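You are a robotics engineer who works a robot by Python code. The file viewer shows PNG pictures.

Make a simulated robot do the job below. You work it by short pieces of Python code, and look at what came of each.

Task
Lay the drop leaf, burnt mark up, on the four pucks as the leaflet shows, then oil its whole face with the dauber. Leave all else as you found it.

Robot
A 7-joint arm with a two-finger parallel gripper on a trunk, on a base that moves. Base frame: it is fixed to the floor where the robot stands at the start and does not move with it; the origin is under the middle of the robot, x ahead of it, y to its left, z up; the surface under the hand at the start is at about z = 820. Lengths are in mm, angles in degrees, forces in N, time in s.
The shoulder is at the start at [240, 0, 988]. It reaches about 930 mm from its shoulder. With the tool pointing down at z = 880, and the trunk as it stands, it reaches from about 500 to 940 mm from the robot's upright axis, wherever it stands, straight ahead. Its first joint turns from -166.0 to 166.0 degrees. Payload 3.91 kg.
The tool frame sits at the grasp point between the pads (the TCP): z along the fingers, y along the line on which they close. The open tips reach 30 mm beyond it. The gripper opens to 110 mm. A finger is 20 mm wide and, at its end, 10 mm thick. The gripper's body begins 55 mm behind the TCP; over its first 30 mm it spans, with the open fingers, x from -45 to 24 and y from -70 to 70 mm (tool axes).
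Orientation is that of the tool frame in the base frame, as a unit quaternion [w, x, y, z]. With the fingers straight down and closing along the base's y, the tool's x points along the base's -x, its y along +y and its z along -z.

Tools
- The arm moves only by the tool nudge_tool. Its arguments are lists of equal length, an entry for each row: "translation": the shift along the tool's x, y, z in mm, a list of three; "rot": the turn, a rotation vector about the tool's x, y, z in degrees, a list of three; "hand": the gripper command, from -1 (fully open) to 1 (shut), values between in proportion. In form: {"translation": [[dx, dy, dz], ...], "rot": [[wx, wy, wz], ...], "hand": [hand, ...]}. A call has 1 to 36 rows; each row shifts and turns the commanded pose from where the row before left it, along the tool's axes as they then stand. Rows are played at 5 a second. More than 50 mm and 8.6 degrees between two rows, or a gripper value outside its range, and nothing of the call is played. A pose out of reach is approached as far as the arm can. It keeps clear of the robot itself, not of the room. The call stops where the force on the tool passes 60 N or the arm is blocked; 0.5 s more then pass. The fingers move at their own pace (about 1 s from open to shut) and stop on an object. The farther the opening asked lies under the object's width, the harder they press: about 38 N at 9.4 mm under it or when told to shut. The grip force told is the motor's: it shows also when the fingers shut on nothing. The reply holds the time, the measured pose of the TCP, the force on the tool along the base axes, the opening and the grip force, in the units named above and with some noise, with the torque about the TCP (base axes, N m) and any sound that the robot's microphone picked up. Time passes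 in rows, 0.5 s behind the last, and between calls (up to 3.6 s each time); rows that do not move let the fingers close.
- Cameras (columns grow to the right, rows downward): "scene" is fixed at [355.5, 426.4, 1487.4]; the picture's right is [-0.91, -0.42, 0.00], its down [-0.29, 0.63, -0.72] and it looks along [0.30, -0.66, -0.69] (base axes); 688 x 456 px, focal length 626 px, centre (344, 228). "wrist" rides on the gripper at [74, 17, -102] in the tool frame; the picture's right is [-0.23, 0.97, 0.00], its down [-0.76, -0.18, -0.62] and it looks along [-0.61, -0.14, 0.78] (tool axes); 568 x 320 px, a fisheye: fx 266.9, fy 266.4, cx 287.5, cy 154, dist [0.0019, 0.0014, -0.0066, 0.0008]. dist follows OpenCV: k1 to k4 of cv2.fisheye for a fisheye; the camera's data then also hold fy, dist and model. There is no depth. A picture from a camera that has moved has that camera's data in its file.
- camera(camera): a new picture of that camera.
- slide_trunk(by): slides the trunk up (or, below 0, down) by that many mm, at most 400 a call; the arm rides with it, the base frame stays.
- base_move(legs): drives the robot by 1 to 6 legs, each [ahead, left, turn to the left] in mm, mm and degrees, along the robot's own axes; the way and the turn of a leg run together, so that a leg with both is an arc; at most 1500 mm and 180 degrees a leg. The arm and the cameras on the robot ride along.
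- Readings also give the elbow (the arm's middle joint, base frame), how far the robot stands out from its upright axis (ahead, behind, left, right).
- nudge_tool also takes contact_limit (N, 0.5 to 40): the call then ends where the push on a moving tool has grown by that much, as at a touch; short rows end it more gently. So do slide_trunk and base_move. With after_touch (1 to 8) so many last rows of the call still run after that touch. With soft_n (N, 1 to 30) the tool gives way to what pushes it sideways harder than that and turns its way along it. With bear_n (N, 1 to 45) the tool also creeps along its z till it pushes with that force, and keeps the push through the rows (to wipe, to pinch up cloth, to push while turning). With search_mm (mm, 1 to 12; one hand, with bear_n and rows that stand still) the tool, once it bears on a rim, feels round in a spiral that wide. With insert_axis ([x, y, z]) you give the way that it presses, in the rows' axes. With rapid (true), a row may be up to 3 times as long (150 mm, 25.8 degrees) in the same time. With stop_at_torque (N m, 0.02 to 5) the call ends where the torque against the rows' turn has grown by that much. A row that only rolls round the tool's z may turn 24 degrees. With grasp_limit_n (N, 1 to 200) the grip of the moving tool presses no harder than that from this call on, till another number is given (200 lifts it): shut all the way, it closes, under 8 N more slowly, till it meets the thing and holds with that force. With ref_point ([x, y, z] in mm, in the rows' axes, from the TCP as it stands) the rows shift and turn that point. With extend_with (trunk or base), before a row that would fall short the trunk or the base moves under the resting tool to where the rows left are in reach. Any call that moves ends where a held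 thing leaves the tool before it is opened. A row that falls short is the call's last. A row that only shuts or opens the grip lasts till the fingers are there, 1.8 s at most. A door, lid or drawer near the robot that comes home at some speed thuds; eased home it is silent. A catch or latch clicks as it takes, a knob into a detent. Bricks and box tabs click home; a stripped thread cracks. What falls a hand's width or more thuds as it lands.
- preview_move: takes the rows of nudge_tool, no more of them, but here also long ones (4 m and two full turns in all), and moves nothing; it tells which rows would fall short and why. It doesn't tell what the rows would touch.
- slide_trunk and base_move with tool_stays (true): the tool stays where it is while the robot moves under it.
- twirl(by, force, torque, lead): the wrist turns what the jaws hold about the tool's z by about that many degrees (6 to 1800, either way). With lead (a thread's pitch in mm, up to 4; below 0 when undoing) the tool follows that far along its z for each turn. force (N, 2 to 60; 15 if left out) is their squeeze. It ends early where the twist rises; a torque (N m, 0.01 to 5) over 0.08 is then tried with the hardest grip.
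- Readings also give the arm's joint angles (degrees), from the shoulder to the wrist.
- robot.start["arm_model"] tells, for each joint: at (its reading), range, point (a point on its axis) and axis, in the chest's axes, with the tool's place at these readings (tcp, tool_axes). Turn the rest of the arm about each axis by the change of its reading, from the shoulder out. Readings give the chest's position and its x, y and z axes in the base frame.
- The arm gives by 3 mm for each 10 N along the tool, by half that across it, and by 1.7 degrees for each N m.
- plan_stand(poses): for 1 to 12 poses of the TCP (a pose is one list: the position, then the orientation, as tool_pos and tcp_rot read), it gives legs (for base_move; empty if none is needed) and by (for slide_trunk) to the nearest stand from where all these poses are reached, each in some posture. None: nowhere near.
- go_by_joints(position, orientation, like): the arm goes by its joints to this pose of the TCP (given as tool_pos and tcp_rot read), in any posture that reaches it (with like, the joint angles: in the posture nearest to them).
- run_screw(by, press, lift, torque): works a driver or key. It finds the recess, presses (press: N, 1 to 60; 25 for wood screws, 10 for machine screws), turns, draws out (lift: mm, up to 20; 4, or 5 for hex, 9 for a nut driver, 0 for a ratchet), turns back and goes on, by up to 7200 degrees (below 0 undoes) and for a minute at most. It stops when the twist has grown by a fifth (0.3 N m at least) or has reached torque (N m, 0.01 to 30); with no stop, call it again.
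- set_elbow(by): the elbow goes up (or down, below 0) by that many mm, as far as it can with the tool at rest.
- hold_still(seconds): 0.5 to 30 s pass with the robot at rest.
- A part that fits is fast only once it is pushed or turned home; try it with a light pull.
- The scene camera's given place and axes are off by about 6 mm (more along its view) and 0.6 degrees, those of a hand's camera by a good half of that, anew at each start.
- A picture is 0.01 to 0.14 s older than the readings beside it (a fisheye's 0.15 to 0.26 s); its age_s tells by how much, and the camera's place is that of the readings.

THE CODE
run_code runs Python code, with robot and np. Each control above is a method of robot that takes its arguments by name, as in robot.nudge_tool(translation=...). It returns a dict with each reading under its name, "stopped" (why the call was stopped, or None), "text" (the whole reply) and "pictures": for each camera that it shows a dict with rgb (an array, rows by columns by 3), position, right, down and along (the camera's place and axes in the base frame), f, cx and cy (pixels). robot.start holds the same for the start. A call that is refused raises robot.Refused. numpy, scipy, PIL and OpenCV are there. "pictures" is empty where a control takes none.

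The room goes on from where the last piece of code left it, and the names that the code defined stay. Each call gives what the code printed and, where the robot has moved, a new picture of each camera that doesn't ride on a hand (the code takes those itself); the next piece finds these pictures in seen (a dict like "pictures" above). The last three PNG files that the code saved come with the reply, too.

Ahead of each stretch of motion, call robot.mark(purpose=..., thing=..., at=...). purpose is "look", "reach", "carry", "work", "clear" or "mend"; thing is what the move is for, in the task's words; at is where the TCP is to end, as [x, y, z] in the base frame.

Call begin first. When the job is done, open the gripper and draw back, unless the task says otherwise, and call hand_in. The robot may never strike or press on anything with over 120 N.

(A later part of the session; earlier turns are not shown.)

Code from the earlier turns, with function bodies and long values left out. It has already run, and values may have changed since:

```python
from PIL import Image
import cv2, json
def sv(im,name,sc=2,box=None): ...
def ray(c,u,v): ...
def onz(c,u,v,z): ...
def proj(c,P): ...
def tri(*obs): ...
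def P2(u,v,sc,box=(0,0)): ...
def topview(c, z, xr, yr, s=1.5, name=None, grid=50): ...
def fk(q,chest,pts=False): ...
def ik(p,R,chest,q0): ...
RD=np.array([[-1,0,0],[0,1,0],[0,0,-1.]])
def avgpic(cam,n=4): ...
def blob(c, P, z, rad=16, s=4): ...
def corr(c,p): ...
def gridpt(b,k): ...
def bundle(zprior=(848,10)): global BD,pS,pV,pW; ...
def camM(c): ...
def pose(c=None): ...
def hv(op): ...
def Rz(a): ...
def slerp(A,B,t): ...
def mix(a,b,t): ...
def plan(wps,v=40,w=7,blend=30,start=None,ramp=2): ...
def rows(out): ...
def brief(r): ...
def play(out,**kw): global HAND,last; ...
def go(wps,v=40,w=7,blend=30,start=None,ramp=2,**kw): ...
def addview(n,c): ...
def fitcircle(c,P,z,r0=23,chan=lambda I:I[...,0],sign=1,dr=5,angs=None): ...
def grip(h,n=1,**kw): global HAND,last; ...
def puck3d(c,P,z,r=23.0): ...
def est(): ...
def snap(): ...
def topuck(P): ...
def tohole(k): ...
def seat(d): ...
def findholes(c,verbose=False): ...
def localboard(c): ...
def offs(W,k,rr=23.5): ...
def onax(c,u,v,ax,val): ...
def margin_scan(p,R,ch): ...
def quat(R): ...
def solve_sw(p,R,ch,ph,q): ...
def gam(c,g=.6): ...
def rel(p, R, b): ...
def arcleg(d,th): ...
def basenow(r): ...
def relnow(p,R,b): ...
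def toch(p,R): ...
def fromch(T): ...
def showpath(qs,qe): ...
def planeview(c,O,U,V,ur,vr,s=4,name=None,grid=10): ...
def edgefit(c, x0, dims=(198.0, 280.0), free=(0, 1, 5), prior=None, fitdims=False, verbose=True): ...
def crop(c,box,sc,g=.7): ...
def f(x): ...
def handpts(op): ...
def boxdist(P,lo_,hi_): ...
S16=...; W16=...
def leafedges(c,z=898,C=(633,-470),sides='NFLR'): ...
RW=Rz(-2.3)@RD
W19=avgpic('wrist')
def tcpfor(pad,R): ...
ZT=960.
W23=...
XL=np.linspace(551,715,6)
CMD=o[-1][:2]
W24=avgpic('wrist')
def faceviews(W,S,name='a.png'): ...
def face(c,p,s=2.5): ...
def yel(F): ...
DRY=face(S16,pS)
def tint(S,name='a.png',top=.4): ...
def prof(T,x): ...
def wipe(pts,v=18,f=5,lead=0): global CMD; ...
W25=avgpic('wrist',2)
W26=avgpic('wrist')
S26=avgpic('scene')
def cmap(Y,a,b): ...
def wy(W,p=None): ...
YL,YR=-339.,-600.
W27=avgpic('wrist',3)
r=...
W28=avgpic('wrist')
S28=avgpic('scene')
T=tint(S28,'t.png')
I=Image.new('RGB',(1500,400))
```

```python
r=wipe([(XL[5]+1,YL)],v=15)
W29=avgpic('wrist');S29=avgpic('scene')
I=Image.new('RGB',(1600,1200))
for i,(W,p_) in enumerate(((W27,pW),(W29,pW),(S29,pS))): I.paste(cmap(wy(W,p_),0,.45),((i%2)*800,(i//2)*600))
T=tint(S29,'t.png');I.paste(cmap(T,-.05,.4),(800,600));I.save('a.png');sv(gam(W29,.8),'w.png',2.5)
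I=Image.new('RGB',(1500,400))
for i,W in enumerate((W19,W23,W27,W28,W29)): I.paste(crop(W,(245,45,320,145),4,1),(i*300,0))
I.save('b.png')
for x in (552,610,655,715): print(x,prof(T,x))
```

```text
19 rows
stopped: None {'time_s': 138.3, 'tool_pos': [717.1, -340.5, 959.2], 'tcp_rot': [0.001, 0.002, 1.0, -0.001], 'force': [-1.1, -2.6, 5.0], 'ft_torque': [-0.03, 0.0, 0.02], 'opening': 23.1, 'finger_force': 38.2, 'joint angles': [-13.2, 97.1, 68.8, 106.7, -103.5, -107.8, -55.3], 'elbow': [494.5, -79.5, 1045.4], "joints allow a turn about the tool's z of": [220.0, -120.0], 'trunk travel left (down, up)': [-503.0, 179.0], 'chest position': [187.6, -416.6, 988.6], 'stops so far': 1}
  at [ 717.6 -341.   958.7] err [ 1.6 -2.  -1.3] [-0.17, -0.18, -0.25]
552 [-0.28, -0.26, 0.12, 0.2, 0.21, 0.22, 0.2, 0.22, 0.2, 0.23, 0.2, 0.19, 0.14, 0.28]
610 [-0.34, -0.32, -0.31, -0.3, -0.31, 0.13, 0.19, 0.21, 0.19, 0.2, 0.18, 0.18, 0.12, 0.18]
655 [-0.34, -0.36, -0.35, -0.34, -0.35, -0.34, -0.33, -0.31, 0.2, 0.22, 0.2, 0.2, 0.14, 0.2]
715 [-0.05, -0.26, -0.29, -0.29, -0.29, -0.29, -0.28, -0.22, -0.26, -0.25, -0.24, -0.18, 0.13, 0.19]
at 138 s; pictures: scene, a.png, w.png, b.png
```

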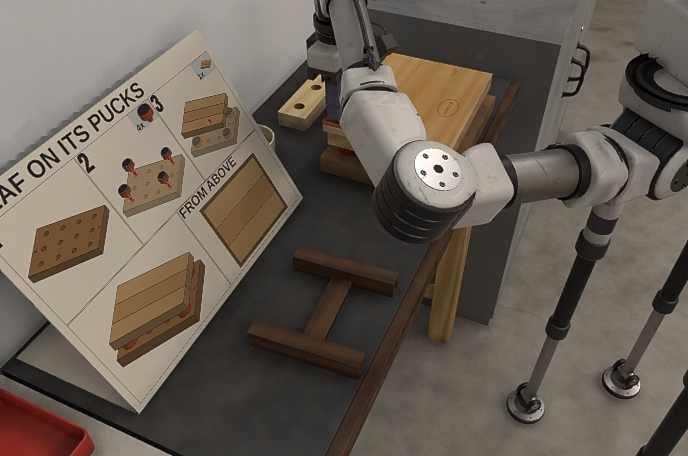

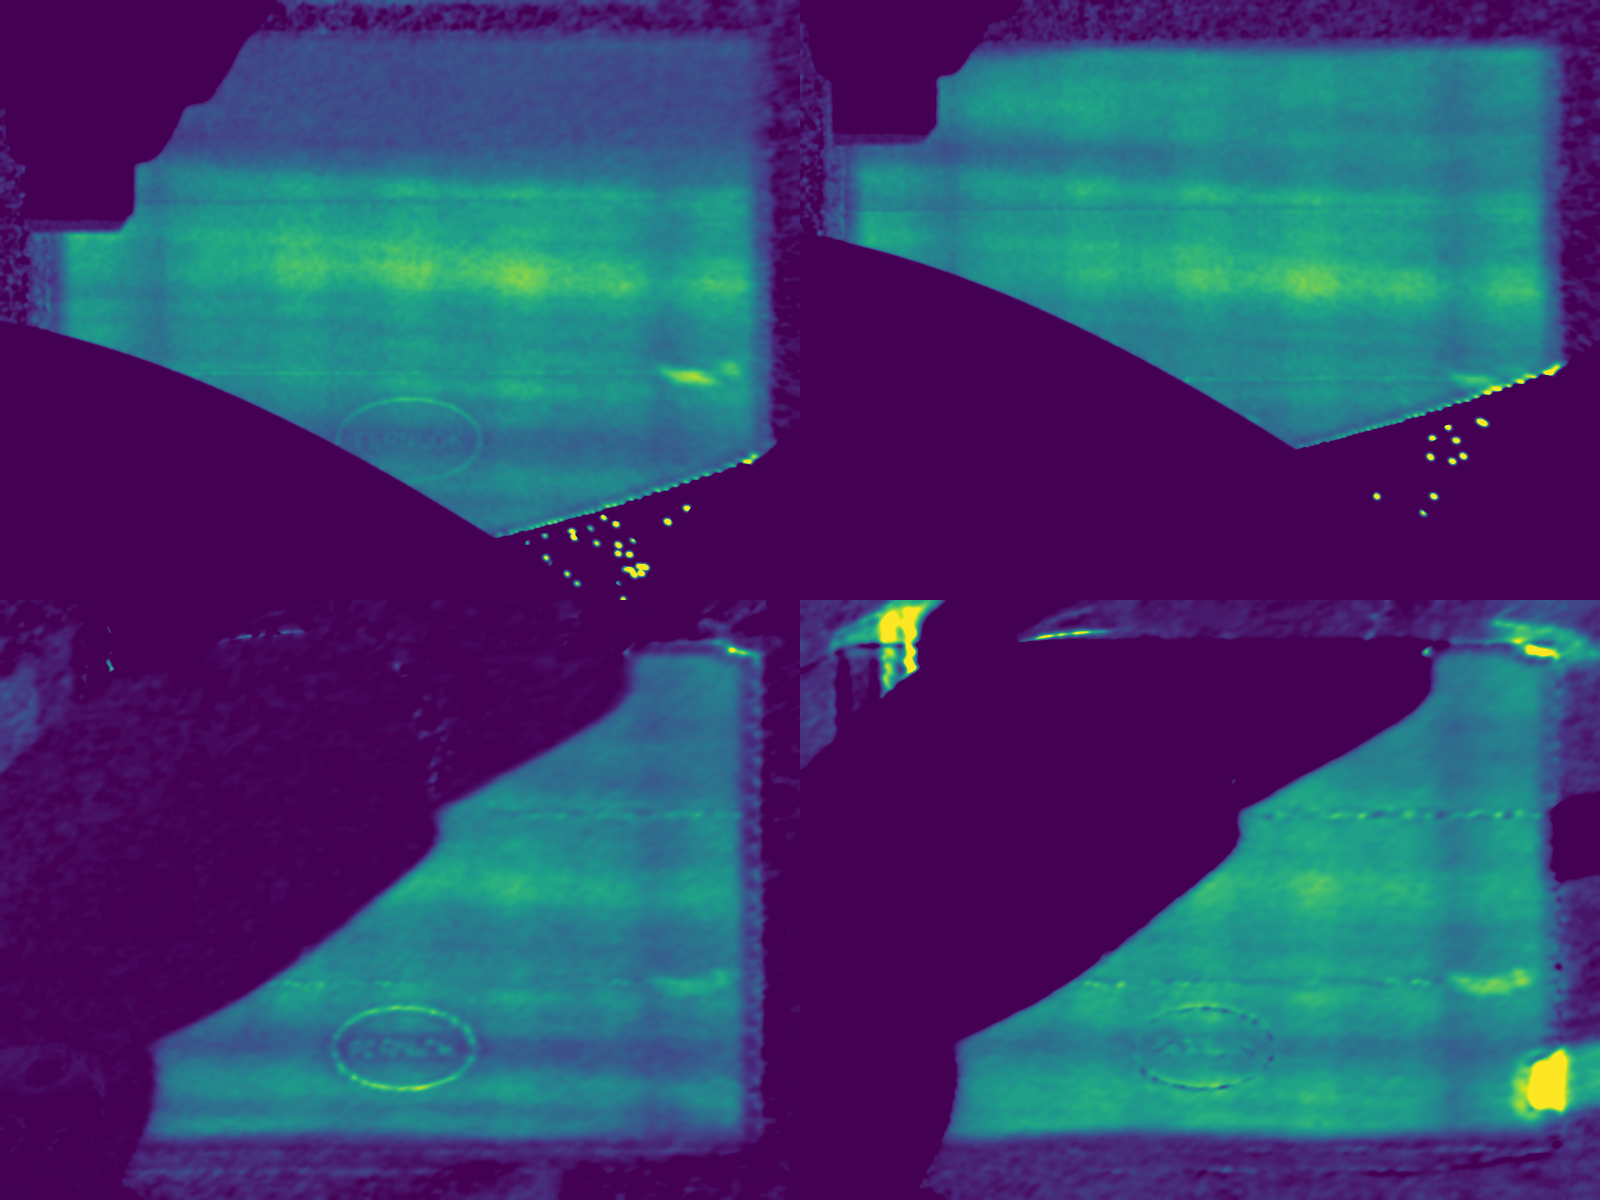

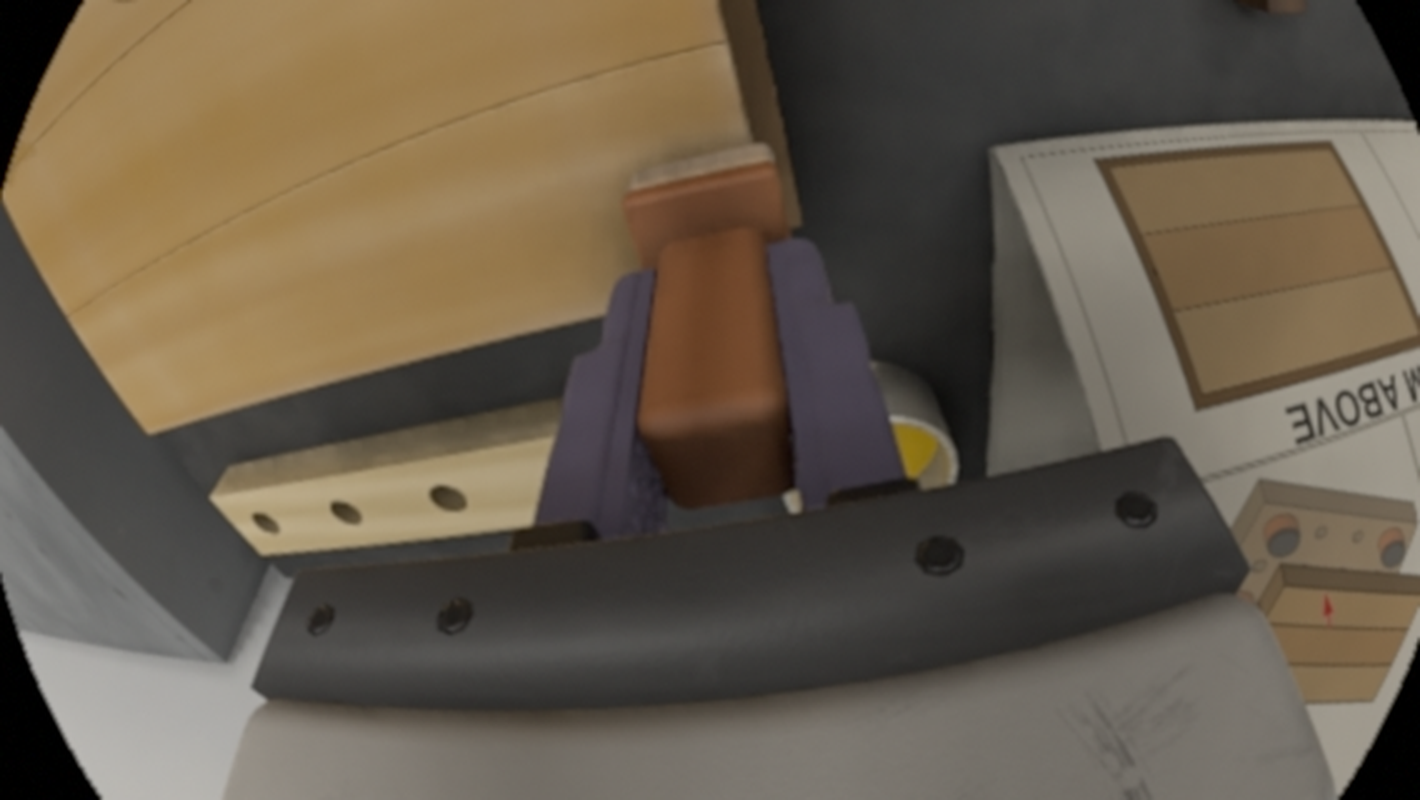

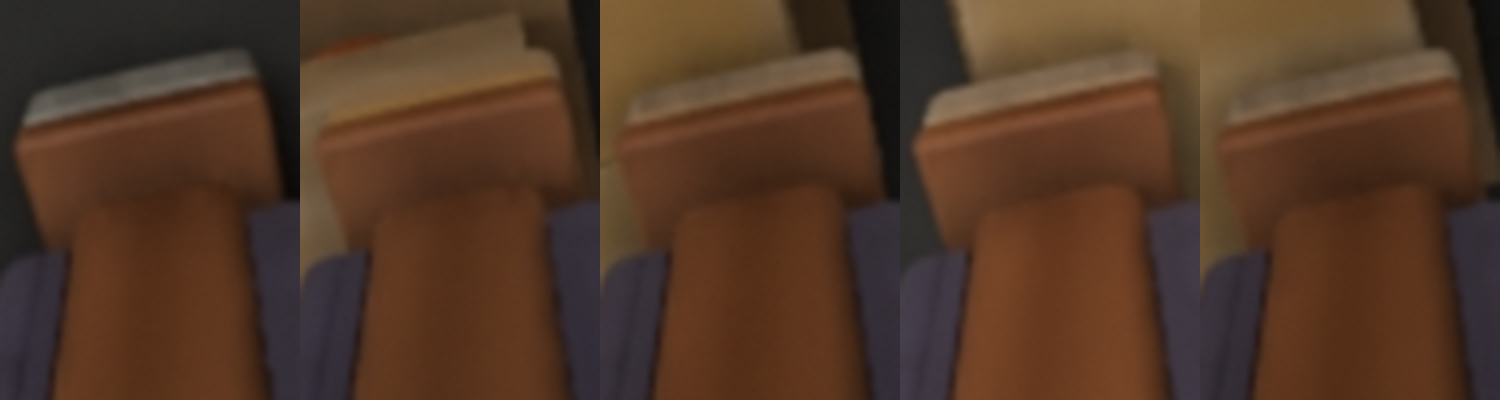

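```python
Y29,Y27,Y25,Y28,Y26=[yel(face(W,pW)) for W in (W29,W27,W25,W28,W26)]
print('far  ',prof(Y29-Y27,716));print('far5 ',prof(Y28-Y26,716));print('third',prof(Y29-Y25,662));print('third',prof(Y27-Y25,662))
T28=yel(face(S28,pS))-yel(DRY)
for x in (552,610,660,715): print('S28',x,prof(T28,x))
leafedges(corr(S29,pS),899.5,sides='NR');leafedges(corr(S16,pS),899.5,sides='NR');
```

```text
far   [-0.04, -0.16, 0.68, 0.36, 0.2, 0.2, 0.2, 0.22, 0.2, 0.22, 0.2, 0.19, 0.14, 0.2]
far5  [0.18, 0.17, 0.13, 0.08, 0.09, 0.09, 0.09, 0.1, 0.08, 0.1, 0.08, 0.51, 0.59, 0.06]
third [0.71, -0.03, -0.05, 0.74, 0.19, 0.2, 0.2, 0.23, 0.22, 0.24, 0.21, 0.2, 0.15, 0.21]
third [0.5, -0.18, -0.03, 0.78, 0.22, 0.24, 0.22, 0.25, 0.23, 0.24, 0.22, 0.21, 0.14, 0.2]
S28 552 [0.1, 0.19, 0.13, 0.2, 0.2, 0.21, 0.21, 0.25, -0.22, -0.28, -0.3, -0.3, -0.31, -0.24]
S28 610 [0.09, 0.2, 0.15, 0.2, 0.21, 0.22, -0.26, -0.28, -0.27, -0.26, -0.26, -0.26, -0.28, -0.28]
S28 660 [0.12, 0.2, 0.15, 0.2, 0.21, 0.23, -0.24, -0.3, -0.28, -0.3, -0.27, -0.28, -0.26, -0.27]
S28 715 [0.11, 0.19, 0.13, 0.09, 0.09, 0.09, 0.05, -0.2, -0.18, -0.19, -0.22, -0.19, -0.2, -0.24]
N [533.4 533.8 533.6 533.3 533.2 533.  536.9]
R [-611.4 -611.5 -611.7 -610.8 -610.7 -610.7 -610.6]
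N [532.4 533.6 533.4 533.3 533.  533.  533. ]
R [-611.2 -611.  -610.7 -610.8 -610.4 -610.7 -610.2]
at 138 s; pictures: none, as the robot has not moved
```

```python
p,R=est();HP=np.array([678,-690,880.3])
robot.mark(purpose='carry',thing='dauber',at=HP.tolist())
r=go([([p[0],p[1]-4,990],RD),([HP[0],HP[1],990],RW),(HP+[0,0,9],RW)],v=38,blend=24,start=(np.array([716,-339,958.]),RD))
if r['stopped'] is None:
    p,R=est()
    r=play([(p+[0,0,-z],R,1.) for z in (0,4,7,9,11,13)],contact_limit=3)
W30=avgpic('wrist');S30=avgpic('scene');sv(W30,'w.png',2)
```

```text
15 rows
stopped: None {'time_s': 141.9, 'tool_pos': [676.5, -691.8, 890.8], 'tcp_rot': [0.001, 0.021, 1.0, -0.001], 'force': [0.2, -0.1, 0.5], 'ft_torque': [-0.03, 0.0, -0.01], 'opening': 23.1, 'finger_force': 38.0, 'joint angles': [33.0, 104.1, 87.6, 93.4, -104.1, -91.3, -83.0], 'elbow': [612.0, -336.1, 1078.7], "joints allow a turn about the tool's z of": [250.0, -90.0], 'trunk travel left (down, up)': [-504.0, 179.0], 'chest position': [187.8, -416.5, 988.9], 'stops so far': 1}
  at [ 677.1 -690.4  889.6] err [-0.9 -0.4  0.3] [-0.17, -0.19, -0.19]
5 rows
stopped: stopped in row 5: the force on the tool changed by as much as was asked; the commanded pose now lies on the row's line, as far along as the tool got {'time_s': 143.5, 'tool_pos': [676.6, -690.9, 880.1], 'tcp_rot': [0.001, 0.021, 1.0, -0.001], 'force': [0.1, -0.1, -0.4], 'ft_torque': [-0.01, -0.02, 0.0], 'opening': 23.1, 'finger_force': 37.6, 'joint angles': [33.1, 103.1, 88.3, 93.6, -103.1, -90.7, -83.2], 'elbow': [613.8, -334.6, 1073.2], "joints allow a turn about the tool's z of": [250.0, -90.0], 'trunk travel left (down, up)': [-504.0, 178.0], 'chest position': [187.8, -416.5, 988.9], 'stops so far': 1, 'stopped in row 5': "the force on the tool changed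 by as much as was asked; the commanded pose now lies on the row's line, as far along as the tool got"}
  at [ 678.1 -690.8  879.7] err [1.3 0.3 2.5] [0.04, -0.07, -0.0]
at 143 s; pictures: scene, w.png
```

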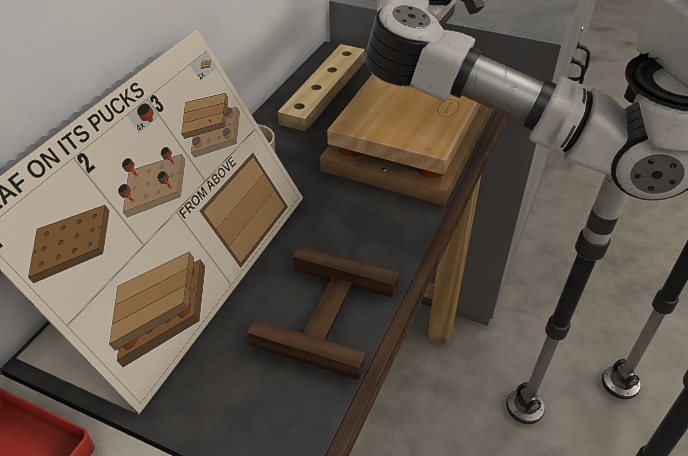

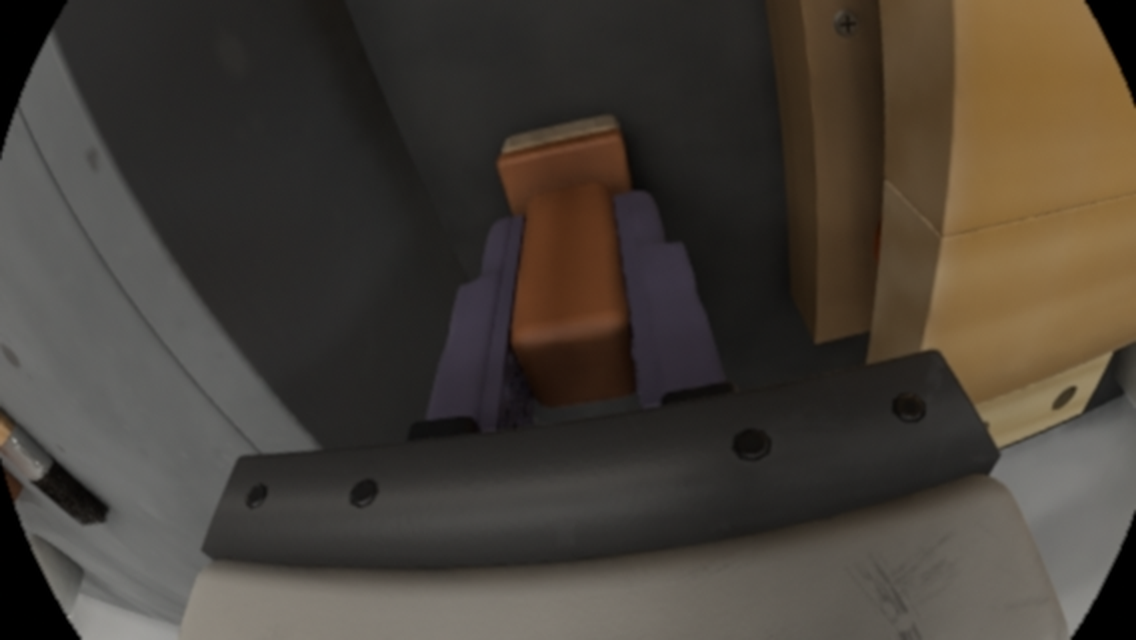

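```python
p,R=est();robot.mark(purpose='clear',thing='dauber',at=[530,-715,1020])
grip(hv(44))
r=go([(p+[0,0,65],R,hv(46)),(p+[0,0,125],R,hv(80)),([530,-715,1020],RD,-1.)],v=35,blend=30,start=(p,R))
W31=avgpic('wrist');S31=avgpic('scene');sv(gam(W31,.8),'w.png',2.5);sv(gam(S31,.8),'s.png',5,(240,15,530,225))
T=tint(S31,'a.png',.4)
for x in (552,610,660,715): print(x,prof(T,x))
leafedges(corr(S31,pS),899.5);
```

```text
stopped: None {'time_s': 144.2, 'tool_pos': [676.6, -690.9, 880.1], 'tcp_rot': [0.001, 0.021, 1.0, -0.001], 'force': [0.1, 0.2, 0.5], 'mean force': [-0.09, 0.16, 0.31], 'ft_torque': [0.01, -0.01, -0.05], 'opening': 44.4, 'finger_force': 0.2, 'joint angles': [33.1, 103.1, 88.3, 93.6, -103.1, -90.7, -83.2], 'elbow': [613.8, -334.6, 1073.2], "joints allow a turn about the tool's z of": [250.0, -90.0], 'trunk travel left (down, up)': [-504.0, 178.0], 'chest position': [187.9, -416.5, 988.9], 'stops so far': 1}
10 rows
stopped: None {'time_s': 146.7, 'tool_pos': [531.2, -716.4, 1020.9], 'tcp_rot': [-0.004, -0.003, 1.0, 0.001], 'force': [0.4, 0.8, -0.3], 'ft_torque': [0.01, 0.02, -0.02], 'opening': 108.3, 'finger_force': 0.0, 'joint angles': [38.7, 113.7, 72.9, 101.2, -117.4, -100.8, -105.0], 'elbow': [590.0, -365.0, 1141.6], "joints allow a turn about the tool's z of": [280.0, -70.0], 'trunk travel left (down, up)': [-504.0, 178.0], 'chest position': [187.9, -416.6, 988.4], 'stops so far': 1}
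  at [ 531.1 -715.1 1020. ] err [ 1.1 -0.1 -0. ] [0.2, 0.2, 0.25]
552 [0.1, 0.19, 0.14, 0.2, 0.2, 0.21, 0.19, 0.21, 0.2, 0.23, 0.19, 0.19, 0.13, 0.28]
610 [0.1, 0.18, 0.14, 0.19, 0.19, 0.19, 0.17, 0.18, 0.17, 0.18, 0.17, 0.17, 0.12, 0.18]
660 [0.11, 0.19, 0.14, 0.19, 0.19, 0.19, 0.19, 0.2, 0.19, 0.18, 0.18, 0.17, 0.14, 0.17]
715 [0.13, 0.18, 0.15, 0.18, 0.19, 0.19, 0.18, 0.18, 0.17, 0.18, 0.17, 0.16, 0.13, 0.17]
N [533.4 533.8 533.6 533.4 533.2 533.  532.8]
F [734.7 734.3 734.  733.8 733.8 733.4 733.3]
L [-330.2 -329.9 -329.9 -329.8 -329.4 -328.9 -328.3]
R [-611.4 -611.5 -611.7 -610.8 -610.7 -610.8 -610.6]
at 147 s; pictures: scene, w.png, s.png, a.png
```

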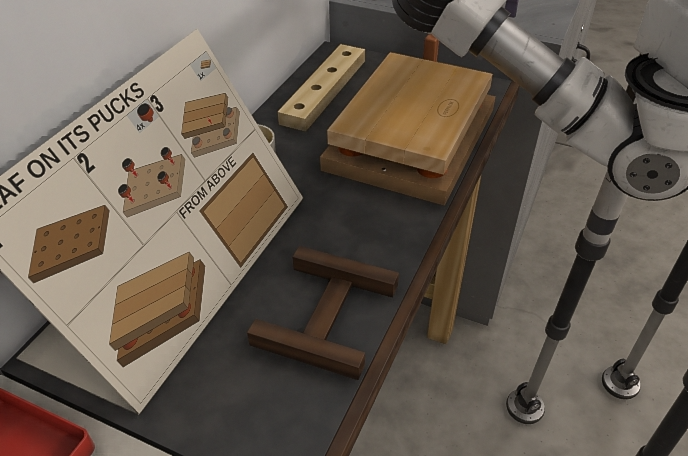

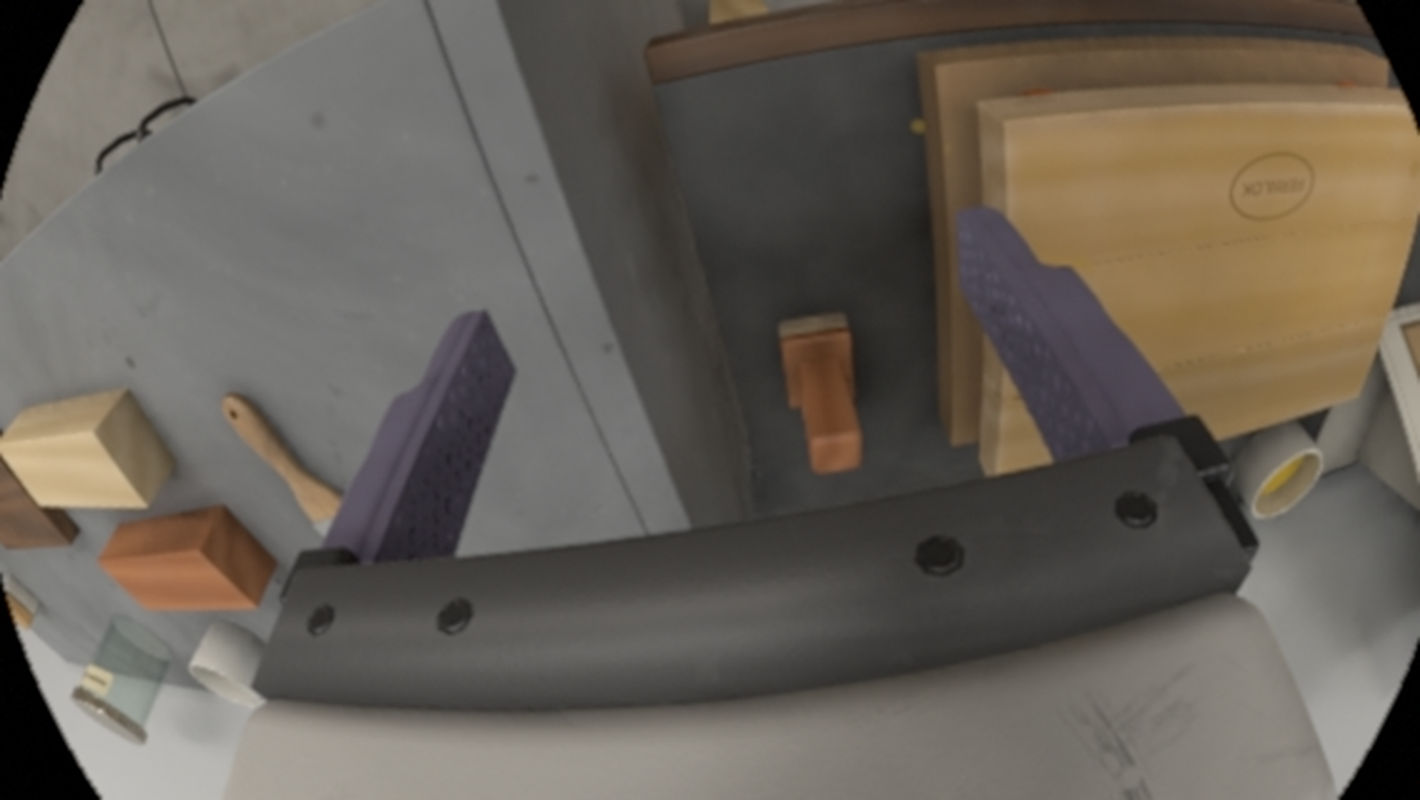

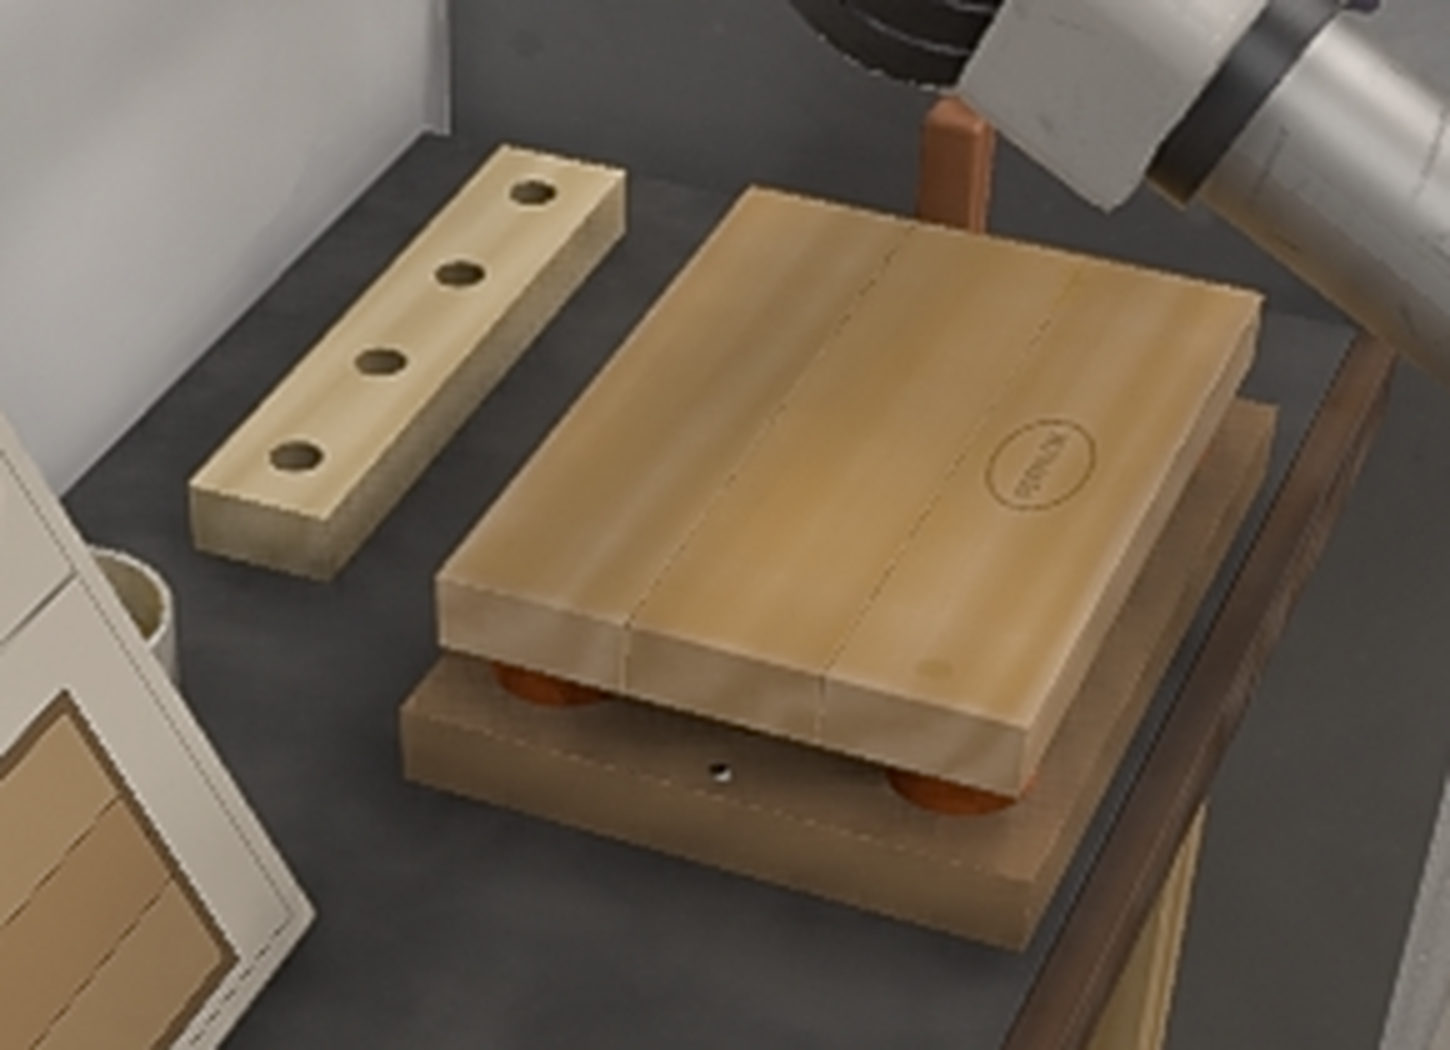

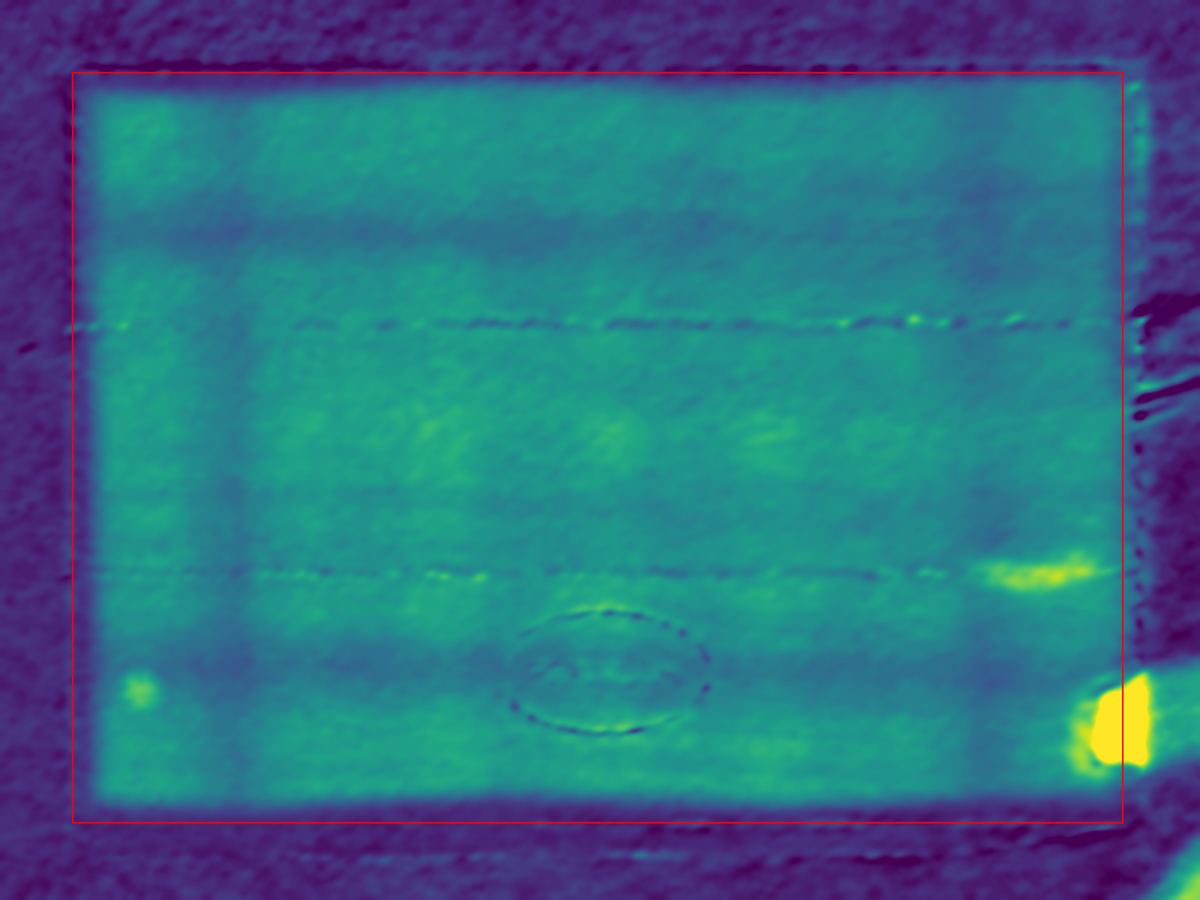

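Request:
hand_in()

```text
Handed in.
```

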